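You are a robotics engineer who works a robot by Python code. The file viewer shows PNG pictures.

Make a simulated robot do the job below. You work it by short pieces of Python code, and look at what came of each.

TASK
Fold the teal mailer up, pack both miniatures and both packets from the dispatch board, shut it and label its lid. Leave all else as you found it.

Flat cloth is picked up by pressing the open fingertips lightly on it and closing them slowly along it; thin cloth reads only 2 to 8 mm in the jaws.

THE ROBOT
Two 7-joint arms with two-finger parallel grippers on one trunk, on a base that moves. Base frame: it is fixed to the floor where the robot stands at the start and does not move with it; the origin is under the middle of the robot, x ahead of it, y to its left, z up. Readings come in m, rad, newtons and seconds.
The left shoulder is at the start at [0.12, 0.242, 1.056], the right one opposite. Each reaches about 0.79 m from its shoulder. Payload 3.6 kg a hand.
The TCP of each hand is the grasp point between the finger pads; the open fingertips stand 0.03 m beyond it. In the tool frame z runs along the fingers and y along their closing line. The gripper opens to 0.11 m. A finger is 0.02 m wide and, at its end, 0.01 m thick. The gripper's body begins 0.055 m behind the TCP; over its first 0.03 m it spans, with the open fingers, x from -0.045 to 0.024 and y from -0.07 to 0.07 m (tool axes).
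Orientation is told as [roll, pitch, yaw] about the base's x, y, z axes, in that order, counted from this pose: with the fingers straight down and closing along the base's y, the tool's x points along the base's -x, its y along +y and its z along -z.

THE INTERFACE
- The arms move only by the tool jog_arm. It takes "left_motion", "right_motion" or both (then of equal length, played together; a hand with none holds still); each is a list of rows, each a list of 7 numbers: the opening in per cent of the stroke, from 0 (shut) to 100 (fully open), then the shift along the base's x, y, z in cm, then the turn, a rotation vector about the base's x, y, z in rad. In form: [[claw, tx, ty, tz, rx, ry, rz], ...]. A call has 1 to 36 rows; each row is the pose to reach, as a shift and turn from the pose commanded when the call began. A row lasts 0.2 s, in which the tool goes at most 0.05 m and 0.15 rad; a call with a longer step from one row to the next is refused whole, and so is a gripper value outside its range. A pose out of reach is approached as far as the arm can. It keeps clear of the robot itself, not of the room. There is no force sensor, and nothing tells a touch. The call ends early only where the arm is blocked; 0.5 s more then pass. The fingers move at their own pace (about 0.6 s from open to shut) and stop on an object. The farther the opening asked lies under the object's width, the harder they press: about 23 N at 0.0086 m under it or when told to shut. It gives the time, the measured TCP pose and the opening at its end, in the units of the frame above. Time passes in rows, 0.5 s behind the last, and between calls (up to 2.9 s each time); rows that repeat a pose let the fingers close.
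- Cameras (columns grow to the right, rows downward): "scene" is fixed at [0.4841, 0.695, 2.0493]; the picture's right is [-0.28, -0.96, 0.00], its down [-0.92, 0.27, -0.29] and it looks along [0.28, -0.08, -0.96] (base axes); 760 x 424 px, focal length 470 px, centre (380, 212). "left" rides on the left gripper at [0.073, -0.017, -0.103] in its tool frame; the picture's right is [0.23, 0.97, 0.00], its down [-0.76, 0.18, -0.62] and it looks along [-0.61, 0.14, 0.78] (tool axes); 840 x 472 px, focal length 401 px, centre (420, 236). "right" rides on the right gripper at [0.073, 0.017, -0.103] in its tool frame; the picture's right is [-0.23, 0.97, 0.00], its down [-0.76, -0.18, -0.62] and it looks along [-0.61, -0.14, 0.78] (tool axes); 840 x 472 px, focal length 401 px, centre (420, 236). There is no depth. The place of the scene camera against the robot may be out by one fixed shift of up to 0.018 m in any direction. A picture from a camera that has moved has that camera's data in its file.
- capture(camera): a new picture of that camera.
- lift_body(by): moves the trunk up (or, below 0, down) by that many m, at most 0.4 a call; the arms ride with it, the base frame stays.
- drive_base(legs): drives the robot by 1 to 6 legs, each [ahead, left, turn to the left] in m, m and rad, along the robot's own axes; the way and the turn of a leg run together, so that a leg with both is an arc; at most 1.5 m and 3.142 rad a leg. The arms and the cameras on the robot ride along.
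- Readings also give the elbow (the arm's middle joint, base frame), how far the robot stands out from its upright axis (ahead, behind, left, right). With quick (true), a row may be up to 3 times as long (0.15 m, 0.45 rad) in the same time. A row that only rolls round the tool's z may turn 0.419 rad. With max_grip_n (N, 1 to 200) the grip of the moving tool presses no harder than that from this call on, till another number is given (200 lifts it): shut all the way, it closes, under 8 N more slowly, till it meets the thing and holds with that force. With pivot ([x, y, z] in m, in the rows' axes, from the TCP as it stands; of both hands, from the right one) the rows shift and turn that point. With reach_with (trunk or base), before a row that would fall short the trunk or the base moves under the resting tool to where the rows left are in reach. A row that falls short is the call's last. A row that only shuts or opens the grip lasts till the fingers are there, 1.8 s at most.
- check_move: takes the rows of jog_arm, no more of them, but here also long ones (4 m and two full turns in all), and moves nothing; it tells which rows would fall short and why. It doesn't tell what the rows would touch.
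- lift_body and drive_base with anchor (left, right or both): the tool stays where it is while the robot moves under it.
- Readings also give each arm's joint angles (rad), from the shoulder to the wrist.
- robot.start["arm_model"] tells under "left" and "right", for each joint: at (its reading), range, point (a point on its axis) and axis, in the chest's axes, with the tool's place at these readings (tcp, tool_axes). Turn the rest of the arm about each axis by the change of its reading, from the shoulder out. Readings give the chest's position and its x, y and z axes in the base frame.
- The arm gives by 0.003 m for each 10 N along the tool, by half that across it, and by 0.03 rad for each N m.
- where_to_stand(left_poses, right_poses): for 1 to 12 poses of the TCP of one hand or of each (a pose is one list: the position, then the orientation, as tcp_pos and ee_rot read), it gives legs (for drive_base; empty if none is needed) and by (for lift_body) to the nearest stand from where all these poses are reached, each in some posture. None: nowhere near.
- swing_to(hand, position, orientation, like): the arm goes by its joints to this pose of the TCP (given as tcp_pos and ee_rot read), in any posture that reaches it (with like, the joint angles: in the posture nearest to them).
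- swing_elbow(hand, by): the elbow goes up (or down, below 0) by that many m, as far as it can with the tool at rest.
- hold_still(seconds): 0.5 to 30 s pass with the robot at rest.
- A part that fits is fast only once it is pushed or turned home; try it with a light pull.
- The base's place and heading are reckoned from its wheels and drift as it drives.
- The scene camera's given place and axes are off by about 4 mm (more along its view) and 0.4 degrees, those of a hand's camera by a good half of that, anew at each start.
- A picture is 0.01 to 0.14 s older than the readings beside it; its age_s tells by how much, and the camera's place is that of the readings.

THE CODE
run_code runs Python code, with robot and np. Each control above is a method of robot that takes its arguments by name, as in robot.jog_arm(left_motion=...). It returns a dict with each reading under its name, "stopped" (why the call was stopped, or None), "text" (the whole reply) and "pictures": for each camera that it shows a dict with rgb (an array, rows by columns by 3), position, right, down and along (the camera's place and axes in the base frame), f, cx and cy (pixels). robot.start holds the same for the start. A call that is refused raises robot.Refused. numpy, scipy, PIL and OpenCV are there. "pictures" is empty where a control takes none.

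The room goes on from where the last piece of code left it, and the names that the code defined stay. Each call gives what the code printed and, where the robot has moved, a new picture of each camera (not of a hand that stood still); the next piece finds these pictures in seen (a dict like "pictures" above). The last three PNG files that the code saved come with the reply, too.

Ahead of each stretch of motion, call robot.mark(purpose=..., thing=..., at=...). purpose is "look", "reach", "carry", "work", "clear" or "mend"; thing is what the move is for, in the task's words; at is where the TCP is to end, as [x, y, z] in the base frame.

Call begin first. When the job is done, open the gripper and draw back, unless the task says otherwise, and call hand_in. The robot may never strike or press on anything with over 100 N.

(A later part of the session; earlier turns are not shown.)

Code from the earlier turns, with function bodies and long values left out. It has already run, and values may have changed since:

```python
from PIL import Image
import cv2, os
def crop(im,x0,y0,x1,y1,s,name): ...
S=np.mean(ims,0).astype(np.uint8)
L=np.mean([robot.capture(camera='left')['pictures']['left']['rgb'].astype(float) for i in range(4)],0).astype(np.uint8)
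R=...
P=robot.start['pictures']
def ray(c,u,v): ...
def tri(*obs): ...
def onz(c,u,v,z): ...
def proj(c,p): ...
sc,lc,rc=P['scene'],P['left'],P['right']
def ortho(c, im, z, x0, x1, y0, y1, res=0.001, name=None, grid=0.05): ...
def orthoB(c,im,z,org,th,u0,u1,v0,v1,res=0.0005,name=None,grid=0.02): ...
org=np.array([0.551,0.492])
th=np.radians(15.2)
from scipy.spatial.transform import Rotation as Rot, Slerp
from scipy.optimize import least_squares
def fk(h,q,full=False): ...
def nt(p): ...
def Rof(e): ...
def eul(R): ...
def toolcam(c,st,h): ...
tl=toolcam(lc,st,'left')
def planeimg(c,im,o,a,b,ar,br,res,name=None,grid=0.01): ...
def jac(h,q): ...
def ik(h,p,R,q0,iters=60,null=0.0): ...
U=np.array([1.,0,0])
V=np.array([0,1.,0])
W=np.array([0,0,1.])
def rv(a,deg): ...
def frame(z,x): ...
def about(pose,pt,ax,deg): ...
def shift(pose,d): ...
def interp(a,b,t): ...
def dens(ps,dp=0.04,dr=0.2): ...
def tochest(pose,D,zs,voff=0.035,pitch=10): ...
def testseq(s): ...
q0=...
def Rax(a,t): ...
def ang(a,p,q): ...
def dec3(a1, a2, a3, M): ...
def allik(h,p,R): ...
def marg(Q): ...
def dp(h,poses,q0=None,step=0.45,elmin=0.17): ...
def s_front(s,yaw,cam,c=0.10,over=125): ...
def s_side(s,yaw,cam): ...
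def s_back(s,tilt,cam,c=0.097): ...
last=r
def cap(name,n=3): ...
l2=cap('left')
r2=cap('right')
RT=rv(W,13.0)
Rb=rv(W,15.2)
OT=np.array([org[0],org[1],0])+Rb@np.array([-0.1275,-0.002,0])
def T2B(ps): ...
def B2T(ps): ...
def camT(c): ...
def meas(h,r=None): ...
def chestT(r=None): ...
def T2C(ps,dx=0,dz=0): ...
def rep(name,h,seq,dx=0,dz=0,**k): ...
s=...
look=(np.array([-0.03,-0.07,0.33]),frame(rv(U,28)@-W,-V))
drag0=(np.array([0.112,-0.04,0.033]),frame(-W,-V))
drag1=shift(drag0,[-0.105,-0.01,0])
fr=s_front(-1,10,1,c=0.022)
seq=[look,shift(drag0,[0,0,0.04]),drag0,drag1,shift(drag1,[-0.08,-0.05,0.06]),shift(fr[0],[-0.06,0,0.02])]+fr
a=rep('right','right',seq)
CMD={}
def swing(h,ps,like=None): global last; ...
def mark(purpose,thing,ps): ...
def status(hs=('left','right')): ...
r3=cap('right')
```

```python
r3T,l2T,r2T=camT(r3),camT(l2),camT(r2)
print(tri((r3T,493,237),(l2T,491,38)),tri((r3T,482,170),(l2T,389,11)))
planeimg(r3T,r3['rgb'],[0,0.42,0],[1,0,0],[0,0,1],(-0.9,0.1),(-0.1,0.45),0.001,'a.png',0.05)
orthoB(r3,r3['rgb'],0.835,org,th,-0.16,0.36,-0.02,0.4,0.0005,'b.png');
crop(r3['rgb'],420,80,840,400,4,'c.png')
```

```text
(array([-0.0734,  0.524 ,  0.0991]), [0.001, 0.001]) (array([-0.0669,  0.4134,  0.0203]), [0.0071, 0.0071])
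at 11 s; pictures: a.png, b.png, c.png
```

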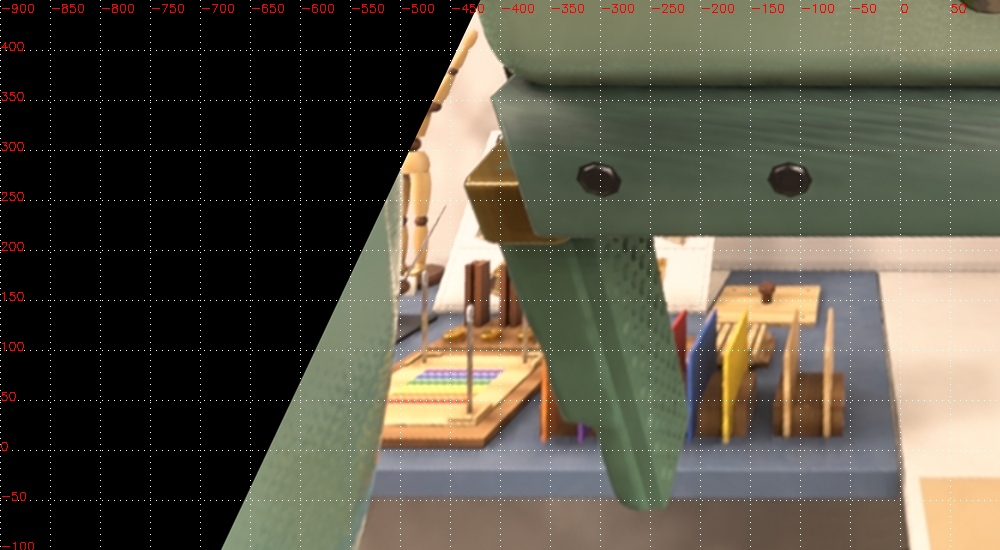

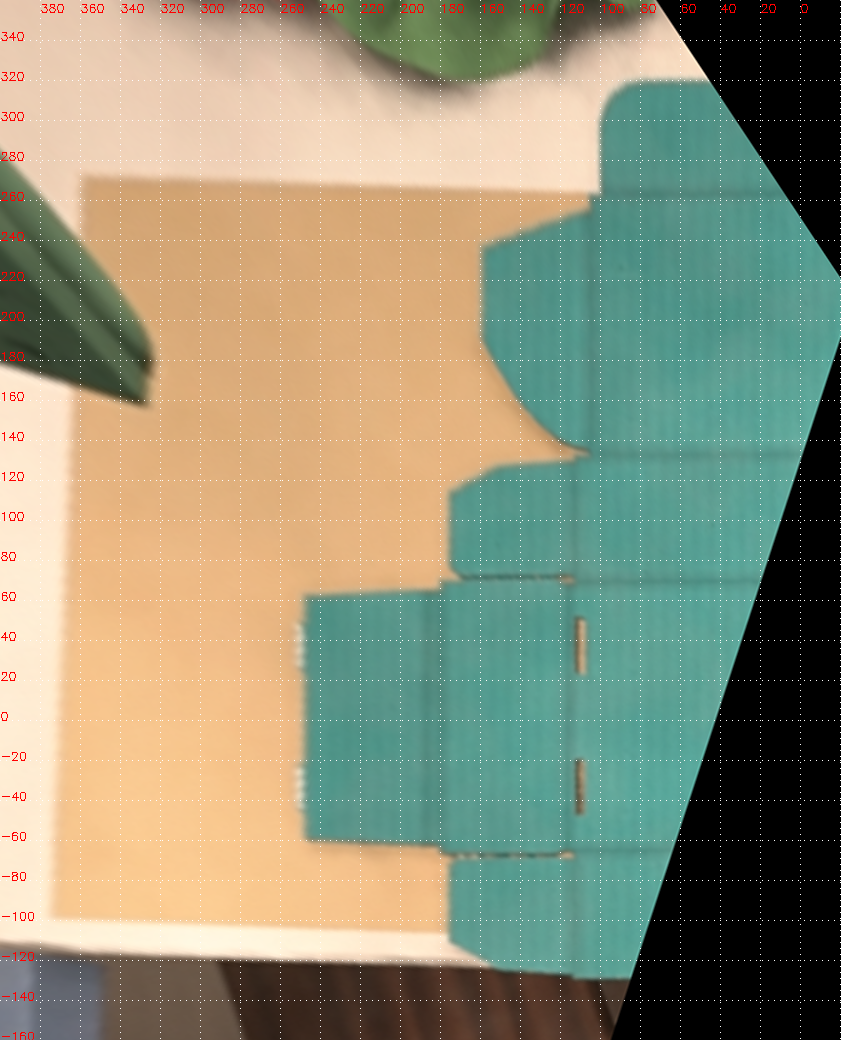

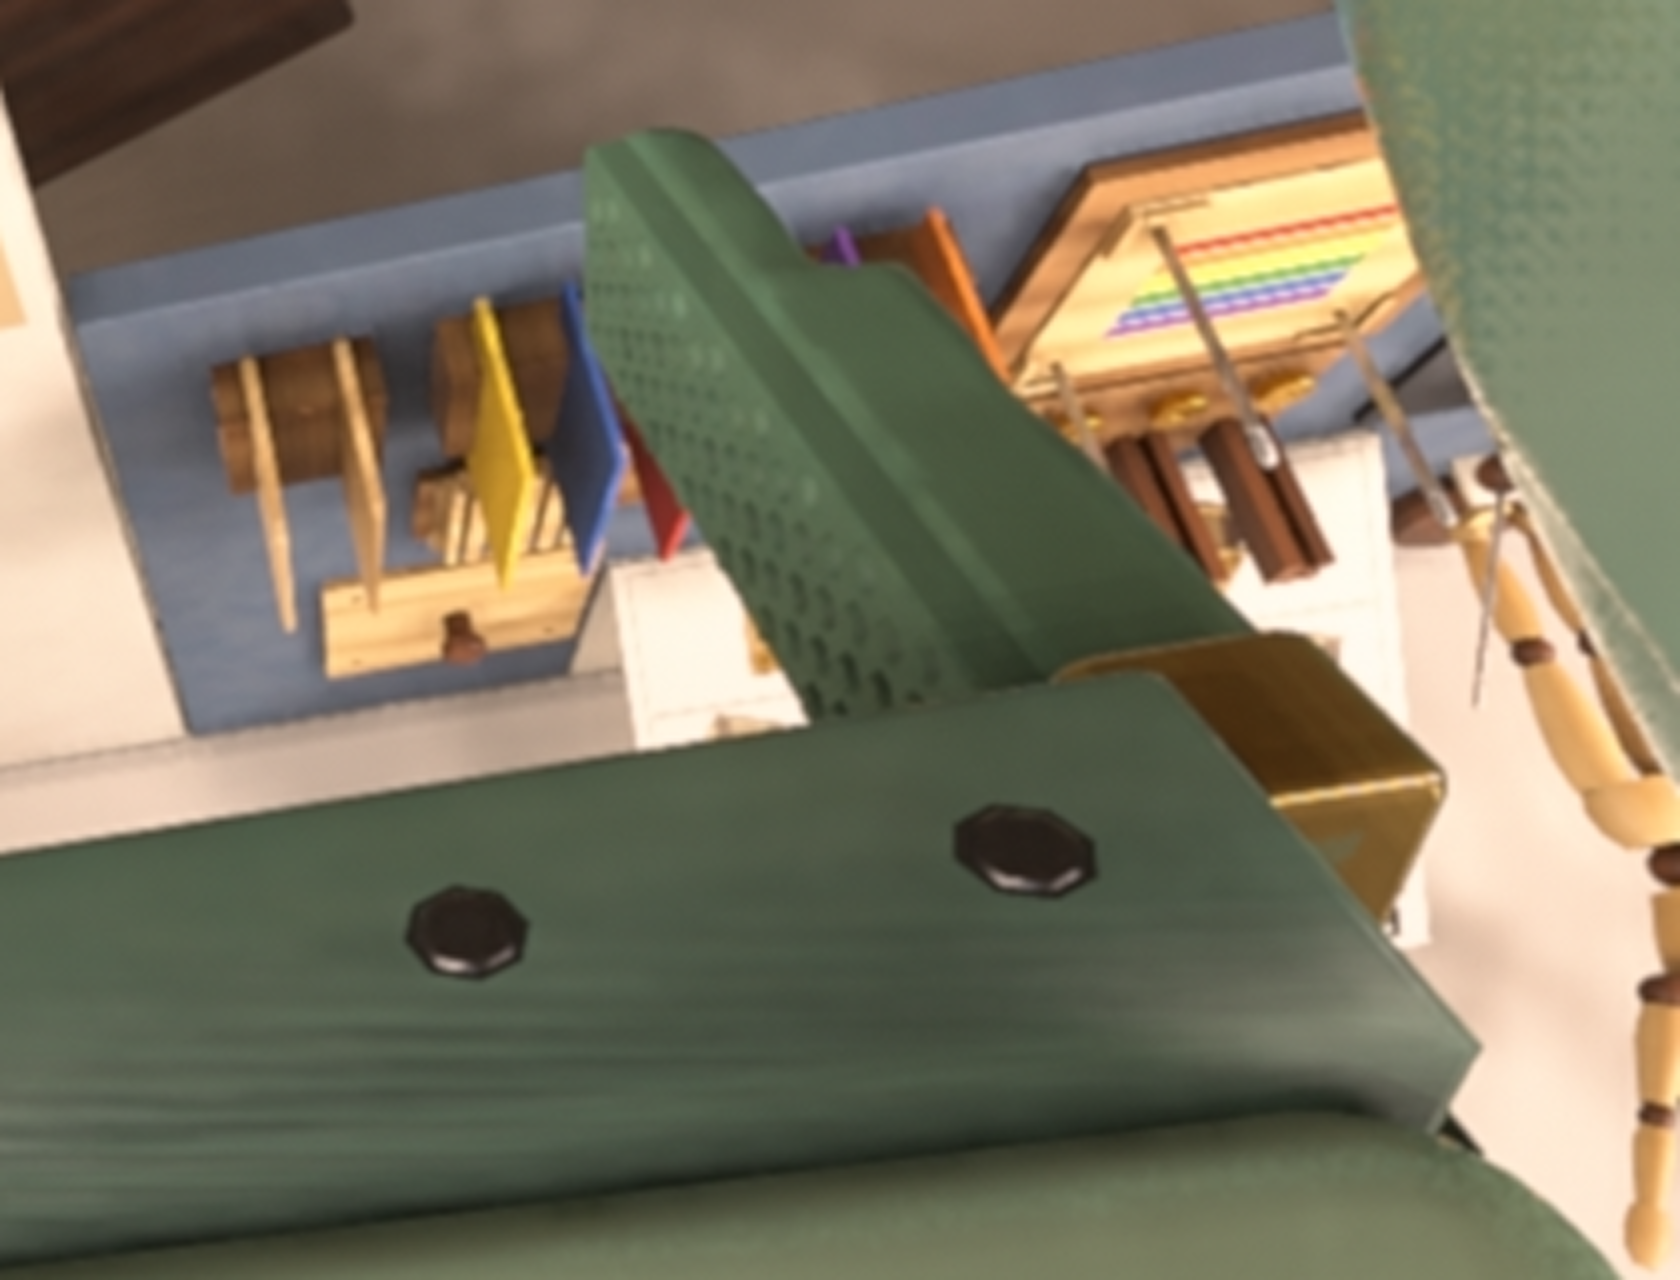

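```python
OPEN={'left':100.,'right':100.}
def rowsof(h,poses,opens):
    p0,R0_=T2B(CMD[h]);rows=[]
    for ps,o in zip(poses,opens):
        p,R=T2B(ps);rows.append([float(o)]+[float(x) for x in (p-p0)*100]+[float(x) for x in Rot.from_matrix(R@R0_.T).as_rotvec()])
    return rows
def path(keys,n=None,vp=0.04,vr=0.13,smooth=0):
    # keys: dict hand -> list of (pose, opening%) of equal length; common timing, eased at both ends
    hs=list(keys);K={h:[(CMD[h],OPEN[h])]+list(keys[h]) for h in hs};m=len(K[hs[0]])
    ds=[max(max(np.linalg.norm(K[h][i+1][0][0]-K[h][i][0][0])/vp,Rot.from_matrix(K[h][i+1][0][1]@K[h][i][0][1].T).magnitude()/vr,abs(K[h][i+1][1]-K[h][i][1])/40,1e-3) for h in hs) for i in range(m-1)]
    cs=np.r_[0,np.cumsum(ds)];Ltot=cs[-1]
    n=n or int(np.ceil(Ltot+1.2))
    w=np.ones(n);
    if n>2: w[0]=0.5;w[-1]=0.4
    ss=np.cumsum(w)/w.sum()*Ltot;out={h:([],[]) for h in hs}
    for s_ in ss:
        i=min(np.searchsorted(cs,s_,side='left')-1,m-2);i=max(i,0);t=min(1,(s_-cs[i])/ds[i])
        for h in hs:
            out[h][0].append(interp(K[h][i][0],K[h][i+1][0],t));out[h][1].append(K[h][i][1]*(1-t)+K[h][i+1][1]*t)
    return out
def check(pl):
    kw={h+'_motion':rowsof(h,*pl[h]) for h in pl};r=robot.check_move(**kw);print(r['text']);return r
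def run(pl,**opt):
    global last
    n=len(next(iter(pl.values()))[0]);nc=int(np.ceil(n/36));k=int(np.ceil(n/nc))
    for i in range(0,n,k):
        kw={h+'_motion':rowsof(h,pl[h][0][i:i+k],pl[h][1][i:i+k]) for h in pl}
        last=robot.jog_arm(**kw,**opt)
        for h in pl: CMD[h]=pl[h][0][i:i+k][-1];OPEN[h]=pl[h][1][i:i+k][-1]
        if last['stopped']: print(last['text']);break
    status(list(pl));return not last['stopped']
def go(keys,opt={},**k): return run(path(keys,**k),**opt)
BX=(np.array([0.1273,0.005,0]),rv(W,2.2))
def inB(ps,B=None):
    B=B or BX;return (B[0]+B[1]@ps[0],B[1]@ps[1])
dB=(np.array([-0.015,-0.02,0.031]),frame(-W,-V))
d0=inB(dB)
pl=path({'right':[(shift(d0,[0,0,0.05]),75),(shift(d0,[0,0,0.012]),75)]});check(pl)
run(pl)
go({'right':[(d0,75)]},vp=0.006)
```

```text
every row is in reach
right t 14.0 [113.8 -14.6  43.5] err mm [0.8 0.9 0.5] deg [ 0.1 -0.1 -0. ] open 0.0827 q [ 1.14 -0.13 -1.62  0.68  1.66 -1.44 -0.32] elbow [-0.08 -0.2   0.34]
right t 15.1 [113.6 -15.1  39.7] err mm [0.6 0.5 8.7] deg [ 0.1  0.1 -0. ] open 0.0831 q [ 1.13 -0.15 -1.61  0.63  1.65 -1.43 -0.35] elbow [-0.08 -0.2   0.34]
at 15 s; pictures: scene, right
```

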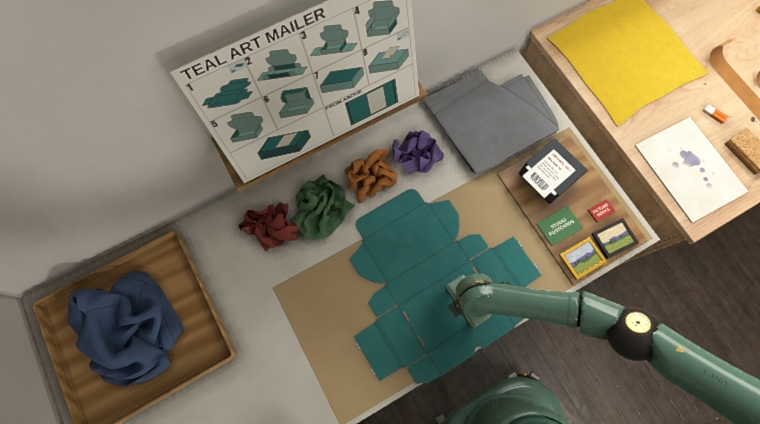

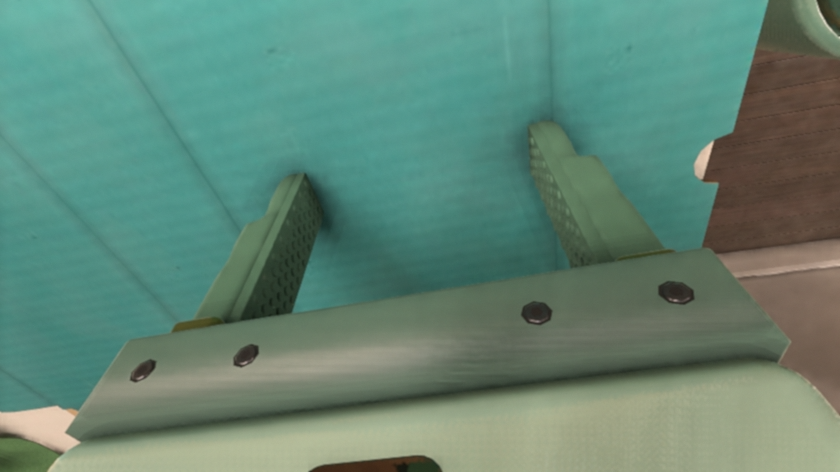

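```python
r4=cap('right');st4=dict(last)
dB=(np.array([-0.015,-0.02,0.0372]),frame(-W,-V))
BX1=(np.array([0.022,-0.005,0]),np.eye(3))
mark('carry','teal mailer',inB(dB,BX1))
p1=path({'right':[(inB(dB),75)]},n=1)
CMD_=CMD['right'];CMD['right']=inB(dB);p2=path({'right':[(inB(dB,BX1),75)]},vp=0.015);CMD['right']=CMD_
run({'right':(p1['right'][0]+p2['right'][0],p1['right'][1]+p2['right'][1])})
```

```text
right t 17.6 [  8.  -23.8  38.4] err mm [1.  1.2 1.2] deg [ 0.2 -0.6  0.1] open 0.0832 q [ 1.13  0.12 -1.76  1.37  1.53 -1.48  0.22] elbow [-0.08 -0.28  0.33]
at 18 s; pictures: scene, right
```

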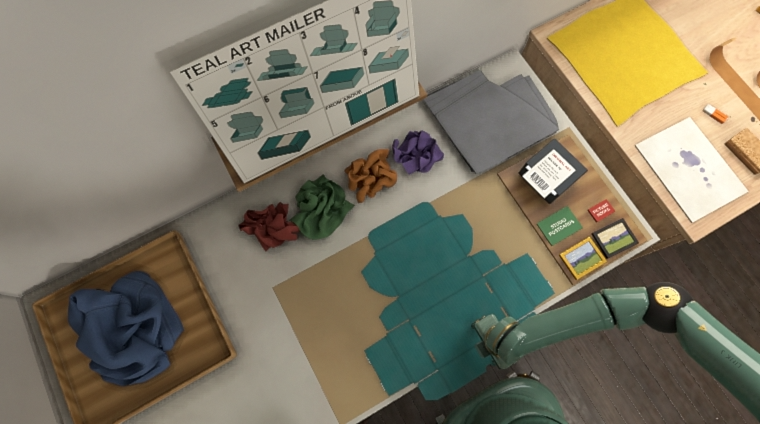

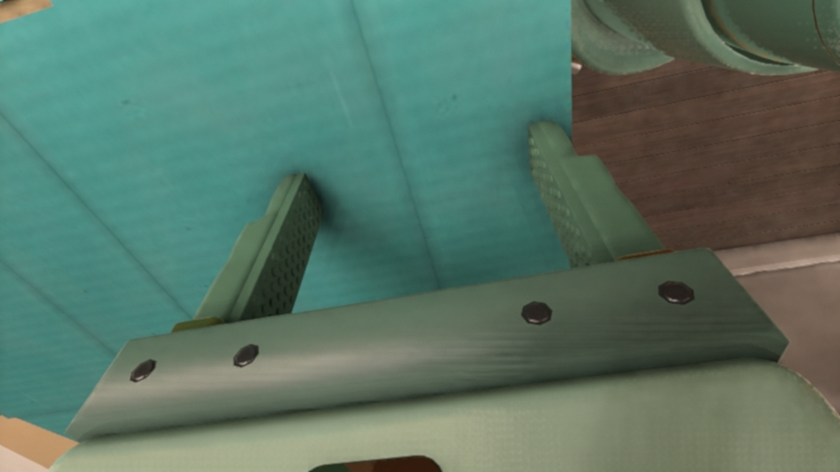

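```python
from scipy.ndimage import map_coordinates, gaussian_filter
OT[2]=0.840   # table top; the blank's upper face is at w=0.0025
CMD['right']=shift(CMD['right'],[0,0,-0.007])
sc5=cap('scene',4);r5=cap('right');st5=dict(last)
sc0=dict(sc);sc0['rgb']=S;l0=dict(lc);l0['rgb']=L;r0=dict(rc);r0['rgb']=R if R.ndim==3 else P['right']['rgb']
dn=['a','H','ve','ee','vs','vi','ui','ul','vf','vt','ut','e1','e2','e3','vb','f1','f2','vl']
d0_=np.array([67,64,111,173,177,246,60.5,262,158,98,319,126.5,149,112.5,113.5,236,254,104.])
def segs(d):
    a,H,ve,ee,vs,vi,ui,ul,vf,vt,ut,e1,e2,e3,vb,f1,f2,vl=d
    E=[((-a-H,16),(-a-H,ve-4)),((-a-H+2,ve+4),(-e1,e2-2)),((-e1+1.5,e2+2.5),(-e3-1.5,ee-2.5)),((-e3+3,ee),(-a-9,ee)),((-ui-3.3,vs+12),(-ui-0.2,vi-4)),((-ui+3,vi),(-ui+11,vi)),((-18,vi),(18,vi)),((ui-11,vi),(ui-3,vi)),((ui+0.2,vi-4),(ui+3.3,vs+12)),((a+9,ee),(e3-3,ee)),((e3+1.5,ee-2.5),(e1-1.5,e2+2.5)),((195,vf),(f1-4,vf)),((f1+1.3,vf-4),(f2-1.3,vl+4)),((ul+5,vt),(ut-24,vt)),((ut,74),(ut,0))]
    C=[((-a,0),(-a,100)),((a,0),(a,100)),((a+H,0),(a+H,96)),((ul,0),(ul,92)),((-a-H+6,ve),(-a-8,ve)),((a+8,ve),(a+H-6,ve)),((a+H+12,vl),(ul-15,vl)),((-14,vb),(14,vb))]
    pts=[];nr=[];kind=[]
    for kd,SS,cnt in((0,E,[10,4,3,4,6,2,4,2,6,4,3,5,6,4,8]),(1,C,[8,8,8,8,5,5,8,3])):
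        for (p,q),n in zip(SS,cnt):
            p=np.array(p,float);q=np.array(q,float);t=(q-p)/np.linalg.norm(q-p);nn=np.array([-t[1],t[0]])
            for f in (np.arange(n)+0.5)/n:
                for s in(1,-1):
                    pts.append((p+(q-p)*f)*[1,s]);nr.append(nn*[1,s]);kind.append(kd)
    return np.array(pts)/1000,np.array(nr),np.array(kind)
def projN(c,Pn):
    q=Pn-np.array(c['position']);z=q@np.array(c['along'])
    return np.stack([c['cx']+c['f']*(q@np.array(c['right']))/z,c['cy']+c['f']*(q@np.array(c['down']))/z],-1),z
def adj(c,x):
    # x: shift and turn in the camera's own axes
    A=np.c_[c['right'],c['down'],c['along']];u_,_,v_=np.linalg.svd(A);A=u_@v_;d=dict(c)
    d['position']=np.array(c['position'])+A@x[:3];A=A@Rot.from_rotvec(x[3:6]).as_matrix()
    d['right'],d['down'],d['along']=A.T;return d
def place(p2,b,z=0.0025):
    c_,s_=np.cos(b[2]),np.sin(b[2]);return np.c_[b[0]+c_*p2[:,0]-s_*p2[:,1],b[1]+s_*p2[:,0]+c_*p2[:,1],np.full(len(p2),z)]
def search(c,b,d,rad):
    p2,n2,kind=segs(d);uv,z=projN(c,place(p2,b));t2=np.c_[n2[:,1],-n2[:,0]]
    tv_=projN(c,place(p2+t2*0.002,b))[0]-uv;nv_=projN(c,place(p2+n2*0.002,b))[0]-uv
    n=np.c_[-tv_[:,1],tv_[:,0]];n/=np.linalg.norm(n,axis=1)[:,None];n*=np.sign((n*nv_).sum(1))[:,None]
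    im=gaussian_filter(c['rgb'].astype(float),(0.6,0.6,0));T=im[...,2]-im[...,0];Tn=T/(im[...,2]+im[...,0]+1);G=im[...,1]
    o=[];H_,W_=T.shape
    for i in range(len(uv)):
        rp=max(3,rad*c['f']/z[i])
        if z[i]<0 or not(rp<uv[i,0]<W_-rp and rp<uv[i,1]<H_-rp): continue
        s=np.arange(-rp,rp,0.2);tt=np.array([n[i,1],-n[i,0]])
        def prof(A): return np.mean([map_coordinates(A,(uv[i]+tt*k+s[:,None]*n[i]-0.5)[:,::-1].T,order=1) for k in(-2,-1,0,1,2)],0)
        tn_=prof(Tn)
        if kind[i]==0:
            if tn_[0]<0.2 or tn_[-1]>0.03: continue
            g=prof(T);j=np.argmax(g<(g[0]+g[-1])/2)
        else:
            if tn_.min()<0.2: continue
            g=prof(G);g=g-np.linspace(g[0],g[-1],len(g));j=g.argmin()
            if g[j]>-2.0: continue
        o.append((i,*(uv[i]+s[j]*n[i]),*n[i]))
    return np.array(o)
views=[('scene',camT(sc0),0,0),('left',camT(l0),0,1),('right',camT(r0),0,1),('left',camT(l2),0,0),('right',camT(r2),0,0),('right',camT(r3),0,0),('right',camT(r4),0,0)]
# fingertip references in the tool frame
crop(r5['rgb'],230,90,650,290,4,'a.png')
orthoB(sc5,sc5['rgb'],0.8425,OT,np.radians(13),-0.16,0.36,-0.3,0.3,0.0005,'b.png')
crop(L,200,90,620,290,4,'c.png')
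```

```text
at 18 s; pictures: a.png, b.png, c.png
```

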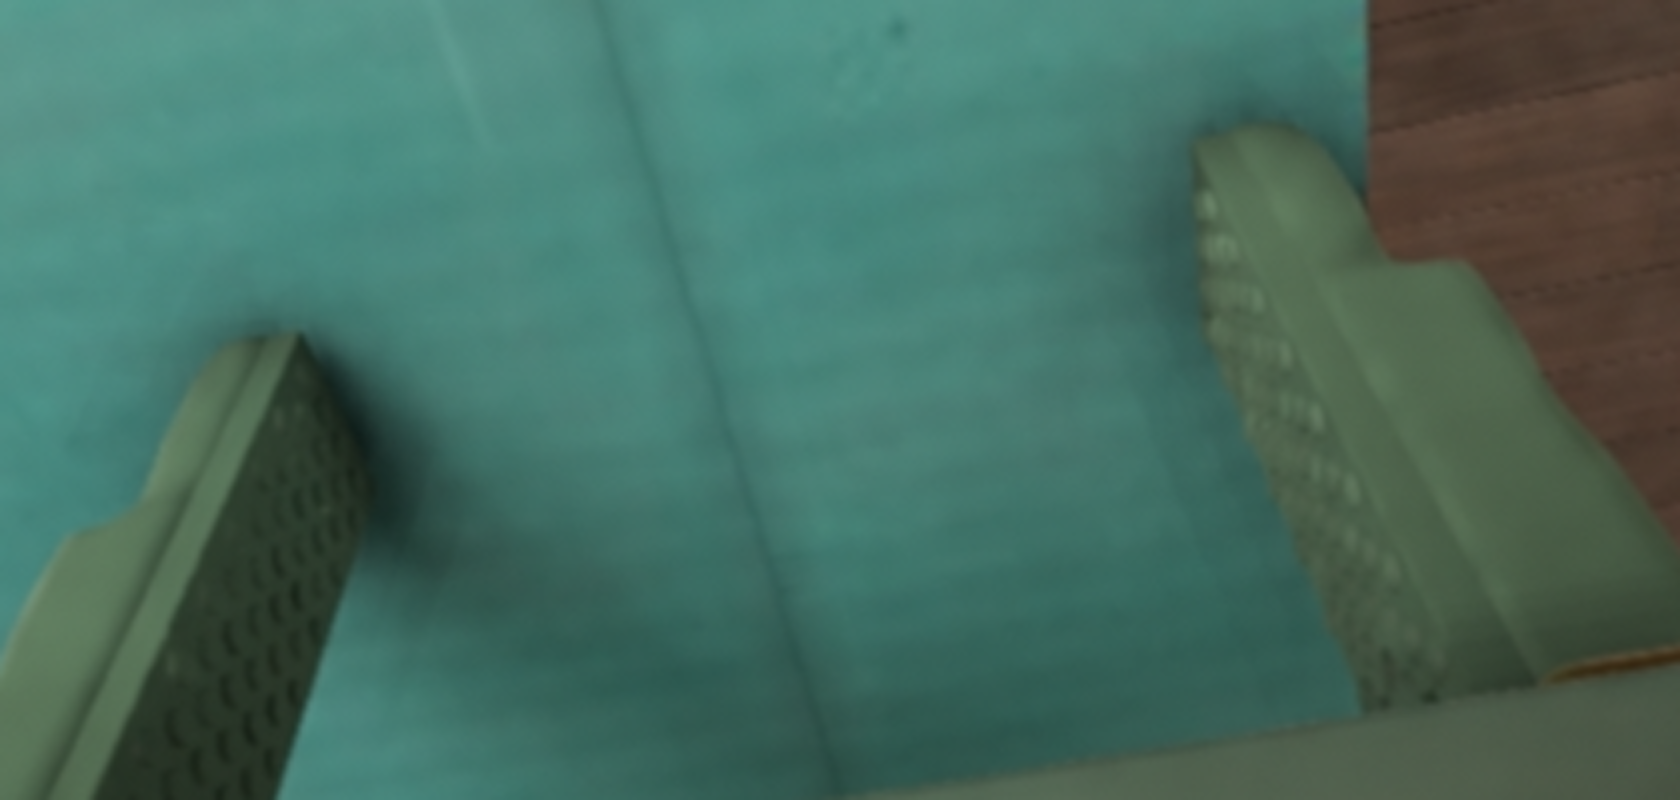

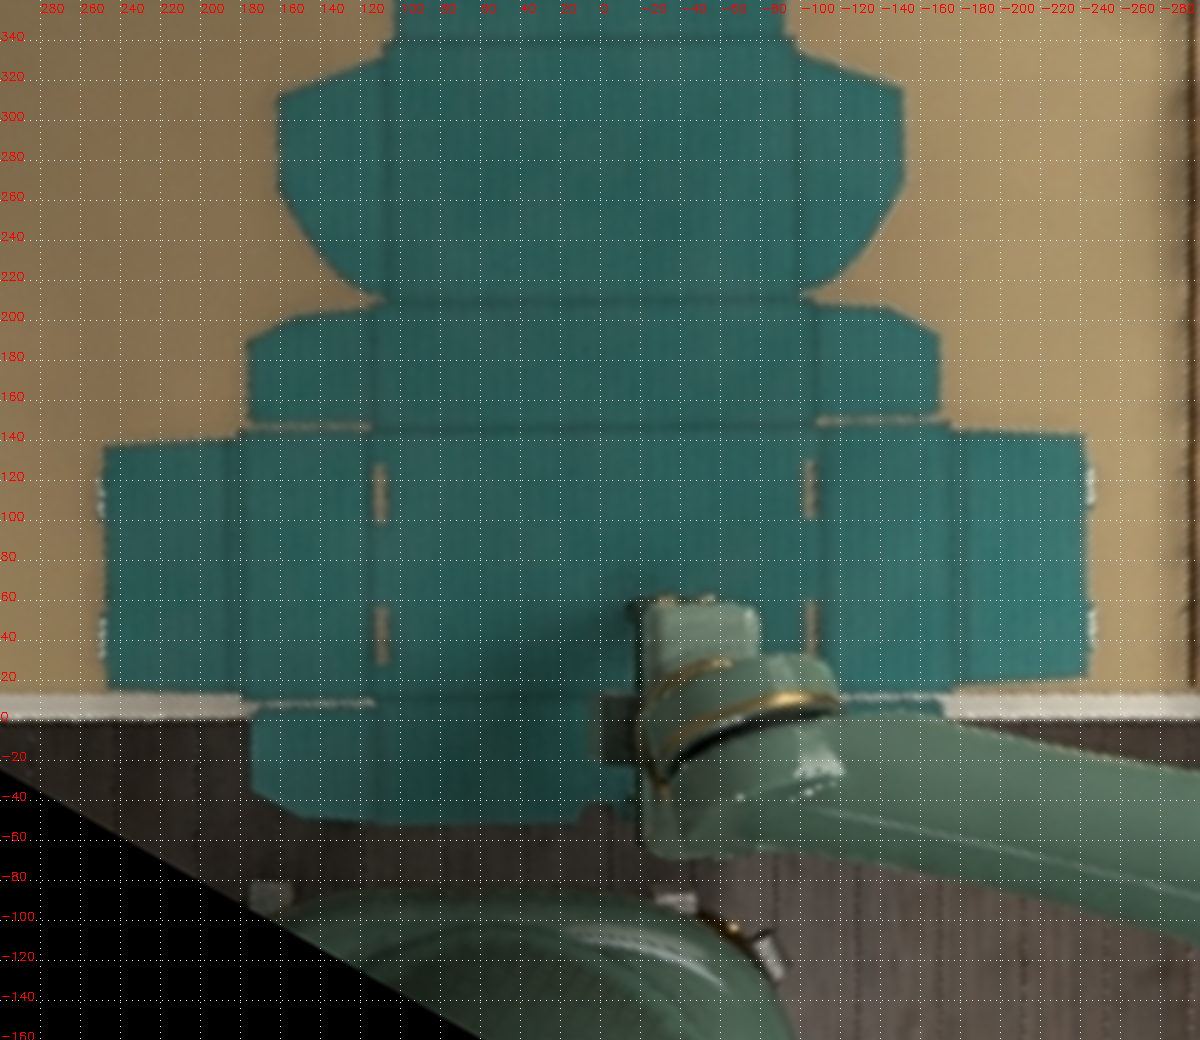

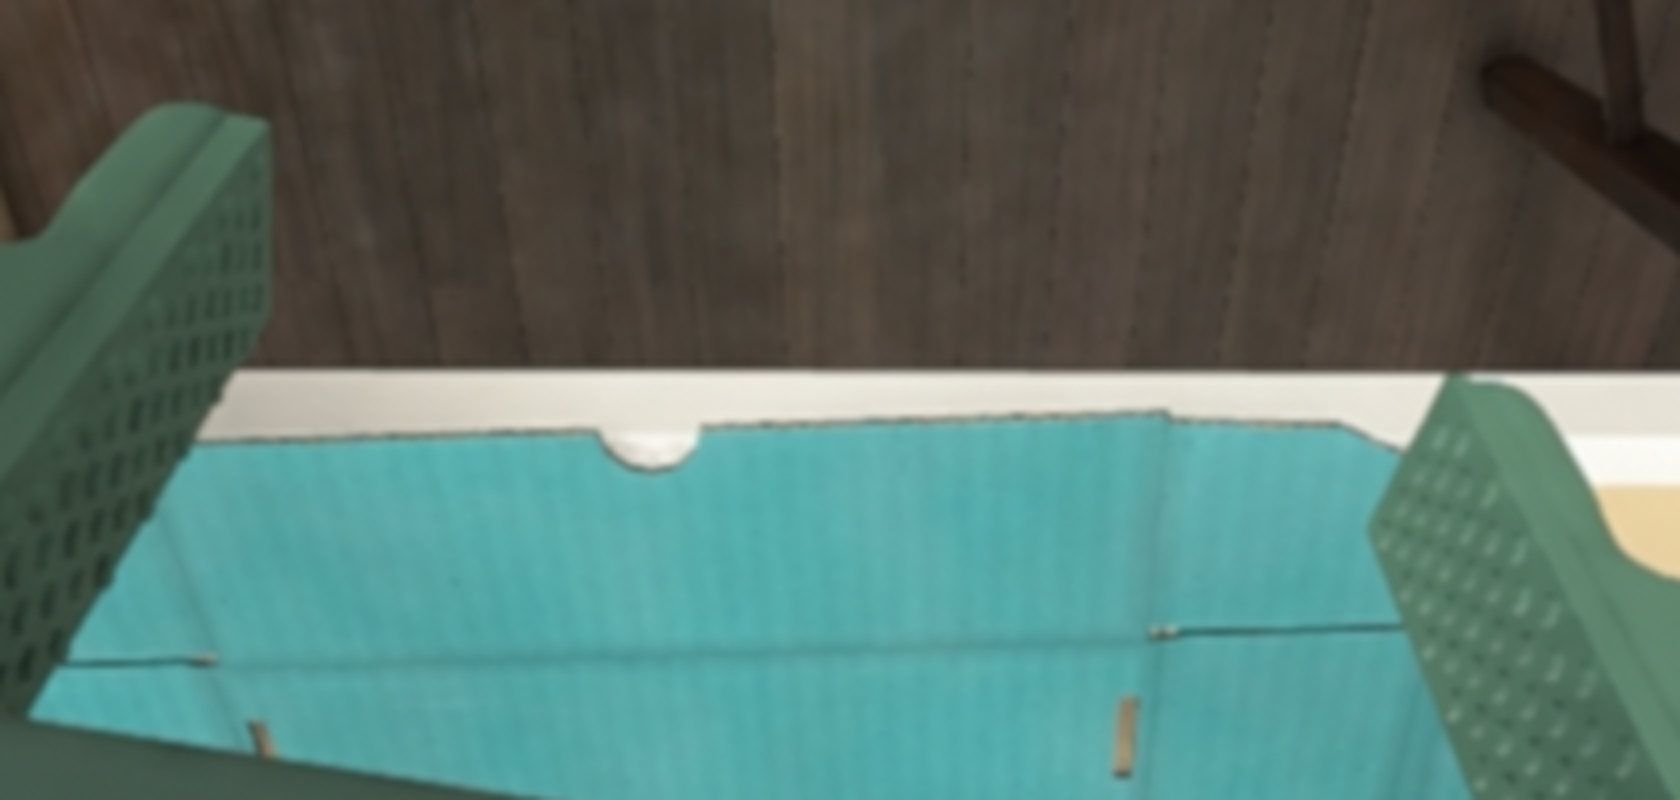

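```python
print({k:np.round(toolcam(r5,st5,'right')[k],4) for k in('position','right','down','along')})
print({k:np.round(toolcam(l2,st5,'left')[k],4) for k in('position','right','down','along')})
tips={'left':(tl,np.array([[.01,-.055,.03],[-.01,-.055,.03],[.01,.055,.03],[-.01,.055,.03]]),np.array([[267.5,120.5],[267.5,168],[562.5,183.5],[542,221.75]])),
 'right':(toolcam(r5,st5,'right'),np.array([[.01,-.0416,.03],[-.01,-.0416,.03],[.01,.0416,.03],[-.01,.0416,.03]]),np.array([[305.25,173.25],[323,209.5],[528.75,125.25],[531,170]]))}
views=[('scene',camT(sc0),0,0),('left',camT(l0),0,1),('right',camT(r0),0,1),('left',camT(l2),0,0),('right',camT(r2),0,0),('right',camT(r3),0,0),('right',camT(r4),0,0),('scene',camT(sc5),1,0)]
def unpack(x):
    return {'scene':x[0:6],'left':x[6:12],'right':x[12:18]},[x[18:21],x[21:24]],x[24:27],x[27],x[28:]+d0_
x=np.r_[np.zeros(18),0.1273,0.007,np.radians(2.2),0.079,0.005,0.01,np.zeros(3),0.0025,np.zeros(len(d0_))]
for it,rad in enumerate((0.008,0.005,0.004,0.004)):
    cal,bs,od,zz,d=unpack(x)
    obs=[search(adj(c,cal[n]),bs[k]+od*o,d,rad) for n,c,k,o in views]
    def res(x):
        cal,bs,od,zz,d=unpack(x);p2=segs(d)[0];r=[]
        for (n,c,k,o),ob in zip(views,obs):
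            if not len(ob): continue
            uv=projN(adj(c,cal[n]),place(p2[ob[:,0].astype(int)],bs[k]+od*o,zz))[0]
            r.append(((uv-ob[:,1:3])*ob[:,3:5]).sum(1)/(0.8 if n=='scene' else 1.5))
        for h,(c,X,uv) in tips.items(): r.append((projN(adj(c,cal[h]),X)[0]-uv).ravel()/1.2)
        r+=[cal['scene']/np.r_[[0.008]*3,[0.005]*3],cal['left']/np.r_[[0.0015]*3,[0.004]*3],cal['right']/np.r_[[0.0015]*3,[0.004]*3],od/[0.005,0.005,0.008],[(zz-0.0025)/0.001],(d-d0_)/3]
        return np.concatenate(r)
    so=least_squares(res,x,loss='soft_l1',x_scale=np.r_[np.full(28,0.001),np.ones(len(d0_))]);x=so.x
    print([len(o) for o in obs],np.sqrt(np.mean(so.fun**2)))
CAL,bs,od,zz,DIM=unpack(x)
print({k:(v*1000).round(1) for k,v in CAL.items()},bs,od,zz);print(dict(zip(dn,DIM.round(1))))
for h,(c,X,uv) in tips.items(): print((projN(adj(c,CAL[h]),X)[0]-uv).round(1))
```

```text
{'position': array([ 0.0748,  0.0162, -0.1044]), 'right': array([-0.2286,  0.9735,  0.0014]), 'down': array([-0.7631, -0.1784, -0.6212]), 'along': array([-0.6044, -0.1431,  0.7836])}
{'position': array([ 0.0751, -0.0172, -0.1016]), 'right': array([ 0.2262,  0.9741, -0.0015]), 'down': array([-0.7624,  0.1761, -0.6227]), 'along': array([-0.6063,  0.142 ,  0.7825])}
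[246, 51, 20, 87, 130, 73, 22, 209] 0.40311140631926295
[245, 53, 27, 102, 143, 80, 24, 212] 0.3727807695361703
[245, 53, 26, 105, 143, 53, 25, 212] 0.36282247363243003
[245, 53, 26, 105, 141, 63, 25, 212] 0.3631758873587688
{'scene': array([-2.1,  2.9,  7.7,  1.1,  3.3, -1.1]), 'left': array([ 1.8,  0.2, -0.8, -1.2, -3.3, -0.9]), 'right': array([ 1.6,  1.1, -3.5, -3.1, -0.2, -0.3])} [array([0.12693201, 0.00572165, 0.04027243]), array([0.0791104 , 0.00073086, 0.01212307])] [ 0.00202269 -0.00056806 -0.00431663] 0.0016231419152335945
{'a': np.float64(66.5), 'H': np.float64(63.2), 've': np.float64(110.1), 'ee': np.float64(172.6), 'vs': np.float64(176.8), 'vi': np.float64(244.6), 'ui': np.float64(60.1), 'ul': np.float64(259.2), 'vf': np.float64(155.9), 'vt': np.float64(97.0), 'ut': np.float64(315.4), 'e1': np.float64(125.2), 'e2': np.float64(147.9), 'e3': np.float64(111.1), 'vb': np.float64(113.0), 'f1': np.float64(233.8), 'f2': np.float64(252.5), 'vl': np.float64(102.0)}
[[ 0.4 -0.7]
 [ 0.7  1.8]
 [ 0.3 -0.9]
 [-0.6  1.6]]
[[ 4.9 -2. ]
 [ 6.   2.6]
 [-2.7 -0.4]
 [-1.5  2.5]]
at 18 s; pictures: none, as the robot has not moved
```

```python
def cam(name,n=3): return adj(camT(cap(name,n)),CAL[name])
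BX=(np.array([0.0791,0.0007,0]),rv(W,0.69))
A_=0.0665;Hh=0.0632;VE=0.110;WH=0.0012
SG={'left':1,'right':-1};HS=('left','right')
def tip2tcp(tip,R): return (np.array(tip,float)-0.03*R[:,2],R)
def gfront(s): return tip2tcp([-0.0875,s*0.146,WH],frame(rv(W,-s*10)@U,s*V))
def ffold(s,a): return about(gfront(s),[-A_,0,WH],V,a)
def fear(s,a,e): return about(about(gfront(s),[0,s*VE,WH],U,s*e),[-A_,0,WH],V,a)
def back(ps,d): return (ps[0]-d*ps[1][:,2],ps[1])
mid={h:(np.array([-0.10,SG[h]*0.18,0.16 if h=='left' else 0.09]),rv(V,50)@gfront(SG[h])[1]) for h in HS}
seqL=[mid['left'],inB(back(gfront(1),0.06))]+[inB(ffold(1,a)) for a in(0,45,90,130,90)]+[inB(fear(1,90,e)) for e in(45,90,125)]
aL=rep('left','left',seqL);print(aL[::6].round(2))
pc,Rc=chestT();q0=np.array(last['left_joint angles'])
for t in np.linspace(0,1,9):
    p,R_,pts,_=fk('left',q0+(aL[0]-q0)*t,True);print((Rc@p+pc).round(2),(Rc@pts[5]+pc).round(2),(Rc@pts[3]+pc).round(2))
s=-1
keysR=[(shift(CMD['right'],[-0.01,-0.005,0.035]),70),(mid['right'],45),(inB(back(gfront(s),0.06)),30),(inB(gfront(s)),30)]+[(inB(ffold(s,a)),0) for a in(30,60,90,110,130,90)]+[(inB(fear(s,90,e)),0) for e in(30,60,90,125)]
check({'right':([k[0] for k in keysR],[k[1] for k in keysR])});
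```

```text
left left FAIL at 0 57
Traceback (most recent call last):
  File "code22", line 13, in <module>
    aL=rep('left','left',seqL);print(aL[::6].round(2))
                                     ~~^^^^^
TypeError: 'NoneType' object is not subscriptable
at 18 s; pictures: none, as the robot has not moved
```

```python
mid={h:(np.array([-0.09,SG[h]*0.18,0.11 if h=='left' else 0.08]),rv(V,30 if h=='left' else 45)@gfront(SG[h])[1]) for h in HS}
seqL=[mid['left'],inB(back(gfront(1),0.06))]+[inB(ffold(1,a)) for a in(0,45,90,130,90)]+[inB(fear(1,90,e)) for e in(45,90,125)]
aL=rep('left','left',seqL);print(aL[::6].round(2))
pc,Rc=chestT();q0=np.array(last['left_joint angles'])
for t in np.linspace(0,1,9):
    p,R_,pts,_=fk('left',q0+(aL[0]-q0)*t,True);print((Rc@p+pc).round(2),(Rc@pts[5]+pc).round(2),(Rc@pts[3]+pc).round(2))
s=-1
keysR=[(shift(CMD['right'],[-0.01,-0.005,0.035]),70),(mid['right'],45),(inB(back(gfront(s),0.06)),30),(inB(gfront(s)),30)]+[(inB(ffold(s,a)),0) for a in(30,60,90,110,130,90)]+[(inB(fear(s,90,e)),0) for e in(30,60,90,125)]
check({'right':([k[0] for k in keysR],[k[1] for k in keysR])});
```

```text
left left margin 0.19 [ 0.6  1.1 -1.8  2.3 -0.4 -1.4  0.7] [ 0.9  0.3 -1.2  1.4  1.6 -2.  -2.1] elbow [-0.29  0.25  0.22] [-0.09  0.47  0.33]
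[[ 0.58  1.08 -1.79  2.32 -0.37 -1.45  0.73]
 [ 0.33  0.63 -1.72  1.45 -0.95 -1.69  1.29]
 [ 0.62  0.83 -1.75  1.93 -0.32 -1.29  0.76]
 [ 0.69  0.84 -1.34  1.96  0.92 -1.26 -0.02]
 [ 0.8   0.52 -1.07  1.33  1.87 -1.93 -0.25]
 [ 0.8   0.52 -1.07  1.33  1.87 -1.93 -0.25]
 [ 0.69  0.63 -1.03  1.64  1.53 -1.72 -0.55]
 [ 0.85  0.53 -1.18  1.46  1.66 -1.78 -1.19]
 [ 0.91  0.4  -1.24  1.34  1.67 -1.9  -1.75]]
[-0.08  0.45  0.44] [-0.08  0.45  0.63] [-0.36  0.44  0.69]
[-0.1   0.51  0.37] [-0.09  0.48  0.55] [-0.36  0.47  0.65]
[-0.13  0.55  0.29] [-0.1   0.49  0.47] [-0.36  0.5   0.6 ]
[-0.13  0.56  0.22] [-0.12  0.47  0.39] [-0.35  0.52  0.55]
[-0.13  0.53  0.16] [-0.13  0.43  0.32] [-0.34  0.52  0.5 ]
[-0.11  0.48  0.12] [-0.16  0.38  0.27] [-0.32  0.52  0.45]
[-0.09  0.4   0.09] [-0.18  0.32  0.23] [-0.31  0.51  0.41]
[-0.08  0.29  0.08] [-0.22  0.26  0.21] [-0.29  0.5   0.37]
[-0.09  0.18  0.11] [-0.25  0.21  0.2 ] [-0.27  0.47  0.33]
every row is in reach
at 18 s; pictures: scene
```

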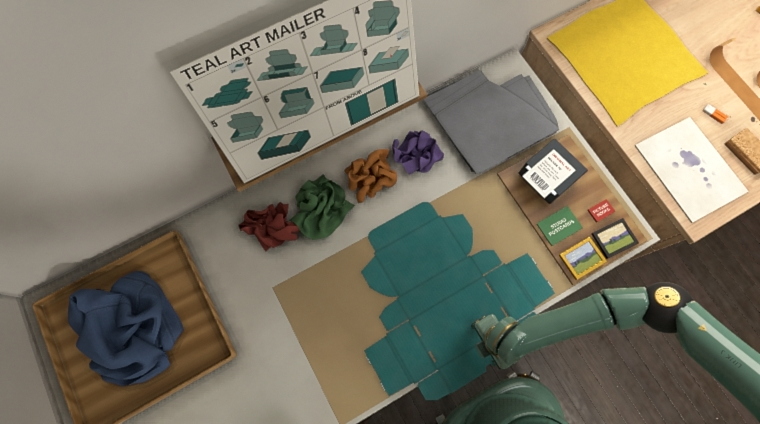

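```python
CMD['left']=meas('left');CMD['left']=(CMD['left'][0],frame(-W,-U))
print(CMD['left'][0],meas('left')[1].round(3))
gl=gfront(1)[1]
kL=[((np.array([-0.03,0.30,0.27]),interp(CMD['left'],(0*U,rv(V,75)@gl),0.7)[1]),70),((np.array([-0.075,0.19,0.10]),rv(V,45)@gl),45),(inB(back(gfront(1),0.06)),30)]
kR=[(shift(CMD['right'],[-0.01,-0.005,0.05]),70),(mid['right'],45),(inB(back(gfront(-1),0.06)),30)]
pl=path({'left':kL,'right':kR});print(len(pl['left'][0]));check(pl)
ext={}
for h,k in(('left',kL),('right',kR)):
    s=SG[h];kk=k+[(inB(gfront(s)),30)]+[(inB(ffold(s,a)),0) for a in(30,60,90,110,130,90)]+[(inB(fear(s,90,e)),0) for e in(30,60,90,125)]
    ext[h]=([k[0] for k in kk],[k[1] for k in kk])
check(ext);
```

```text
[-0.07543014  0.44759918  0.4432    ] [[-1.     0.003 -0.002]
 [ 0.003  1.    -0.002]
 [ 0.002 -0.002 -1.   ]]
23
left hand would fall short: row 15, 16, 17, 18, 19, 20, 21, 22, 23 (row 15: joint 1, 4 at its end (1 is at the shoulder); short by 0.026 m and 0.087 rad; another posture of the arm reaches the last pose; with reach_with the robot looks for a place from which the rows are in reach)
left hand would fall short: row 2, 3, 4, 5, 6, 7, 8, 9, 10, 11, 12, 13, 14 (row 2: joint 1, 4 at its end (1 is at the shoulder); short by 0.063 m and 0.244 rad; another posture of the arm reaches the last pose; with reach_with the robot looks for a place from which the rows are in reach)
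at 18 s; pictures: scene
```

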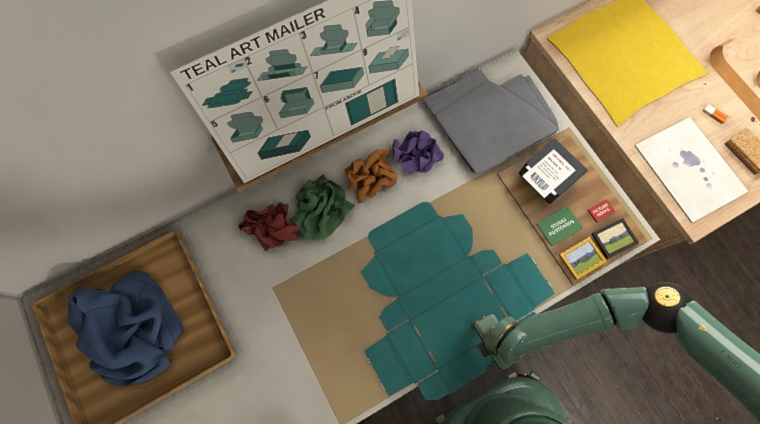

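```python
for pos,pit in [((0.0,0.2,0.2),70),((0.03,0.18,0.22),60),((0.02,0.16,0.18),55),((0.05,0.2,0.25),45)]:
    m=(np.array(pos),rv(V,pit)@gl)
    aL=rep('left','left',[m,(np.array([-0.085,0.18,0.07]),rv(V,35)@gl),inB(back(gfront(1),0.06))]+[inB(ffold(1,a)) for a in(0,45,90,130)])
    if aL is None: continue
    o=[]
    for t in np.linspace(0,1,9):
        p,R_,pts,_=fk('left',q0+(aL[0]-q0)*t,True);o.append((Rc@p+pc).round(2))
    print(np.array(o).T)
```

```text
left left margin 0.12 [ 1.4  1.1 -1.7  2.3  1.3 -1.3  0. ] [ 1.   0.2 -1.2  0.6  2.2 -2.2 -0.4] elbow [-0.3   0.25  0.22] [-0.09  0.49  0.44]
[[-0.08 -0.09 -0.1  -0.09 -0.07 -0.05 -0.03 -0.01  0.  ]
 [ 0.45  0.47  0.48  0.46  0.42  0.37  0.32  0.26  0.2 ]
 [ 0.44  0.4   0.34  0.29  0.25  0.22  0.2   0.2   0.2 ]]
left left margin 0.12 [ 1.6  1.1 -1.9  2.3  1.1 -1.2  0.2] [ 1.   0.2 -1.2  0.6  2.2 -2.2 -0.4] elbow [-0.29  0.25  0.22] [-0.09  0.48  0.46]
[[-0.08 -0.09 -0.1  -0.08 -0.06 -0.03 -0.    0.02  0.03]
 [ 0.45  0.48  0.48  0.46  0.42  0.36  0.3   0.24  0.18]
 [ 0.44  0.39  0.33  0.28  0.24  0.21  0.2   0.21  0.22]]
left left margin 0.17 [ 1.4  1.  -1.9  2.3  0.8 -1.3  0.4] [ 1.   0.2 -1.2  0.6  2.2 -2.2 -0.4] elbow [-0.29  0.25  0.22] [-0.09  0.47  0.42]
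[[-0.08 -0.1  -0.1  -0.09 -0.07 -0.04 -0.01  0.01  0.02]
 [ 0.45  0.48  0.49  0.47  0.43  0.37  0.31  0.23  0.16]
 [ 0.44  0.38  0.32  0.26  0.21  0.18  0.16  0.17  0.18]]
left left margin 0.10 [ 1.5  1.2 -1.9  2.4  0.8 -1.2  0.3] [ 1.   0.2 -1.2  0.6  2.2 -2.2 -0.4] elbow [-0.29  0.25  0.22] [-0.09  0.49  0.46]
[[-0.08 -0.09 -0.1  -0.09 -0.06 -0.02  0.01  0.04  0.05]
 [ 0.45  0.48  0.5   0.48  0.45  0.4   0.34  0.27  0.2 ]
 [ 0.44  0.39  0.34  0.29  0.25  0.23  0.22  0.23  0.25]]
at 18 s; pictures: none, as the robot has not moved
```

```python
mark('reach','teal mailer (front ears)',inB(gfront(1)))
swing('left',(np.array([0.0,0.2,0.2]),rv(V,70)@gl),like=[1.35,1.1,-1.7,2.3,1.3,-1.3,0.0])
kL=[((np.array([-0.03,0.19,0.15]),rv(V,58)@gl),70),((np.array([-0.085,0.18,0.07]),rv(V,35)@gl),45),(inB(back(gfront(1),0.05)),30)]
kR=[(shift(CMD['right'],[-0.01,-0.005,0.04]),70),((np.array([-0.095,-0.15,0.06]),rv(V,40)@gfront(-1)[1]),45),(inB(back(gfront(-1),0.05)),30)]
pl=path({'left':kL,'right':kR});print(len(pl['left'][0]));check(pl)
ext={}
for h,k in(('left',kL),('right',kR)):
    s=SG[h];kk=k+[(inB(gfront(s)),30)]+[(inB(ffold(s,a)),0) for a in(30,60,90,110,130,90)]+[(inB(fear(s,90,e)),0) for e in(30,60,90,125)]
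    ext[h]=([k[0] for k in kk],[k[1] for k in kk])
check(ext);
```

```text
left t 20.1 [  1.  199.9 199.7] err mm [ 1.  -0.1 -0.3] deg [ 0.1 -0.1 -0.3] open 0.1101 q [ 1.34  1.15 -1.65  2.29  1.34 -1.31  0.03] elbow [-0.2   0.49  0.44]
16
every row is in reach
every row is in reach
at 20 s; pictures: scene, left
```

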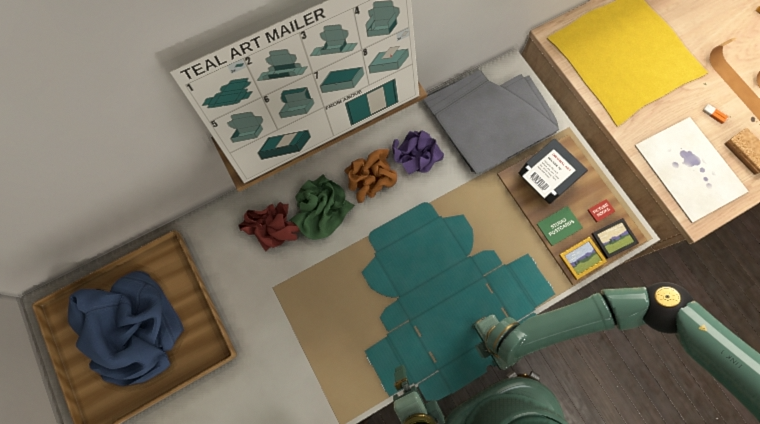

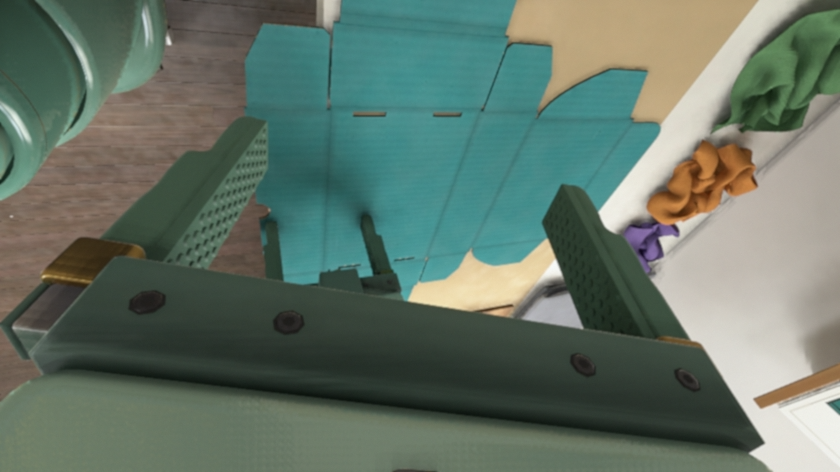

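```python
from matplotlib.path import Path as MPath
```

```text
Traceback (most recent call last):
  File "code27", line 2, in <module>
    from matplotlib.path import Path as MPath
ModuleNotFoundError: No module named 'matplotlib'
at 20 s; pictures: none, as the robot has not moved
```

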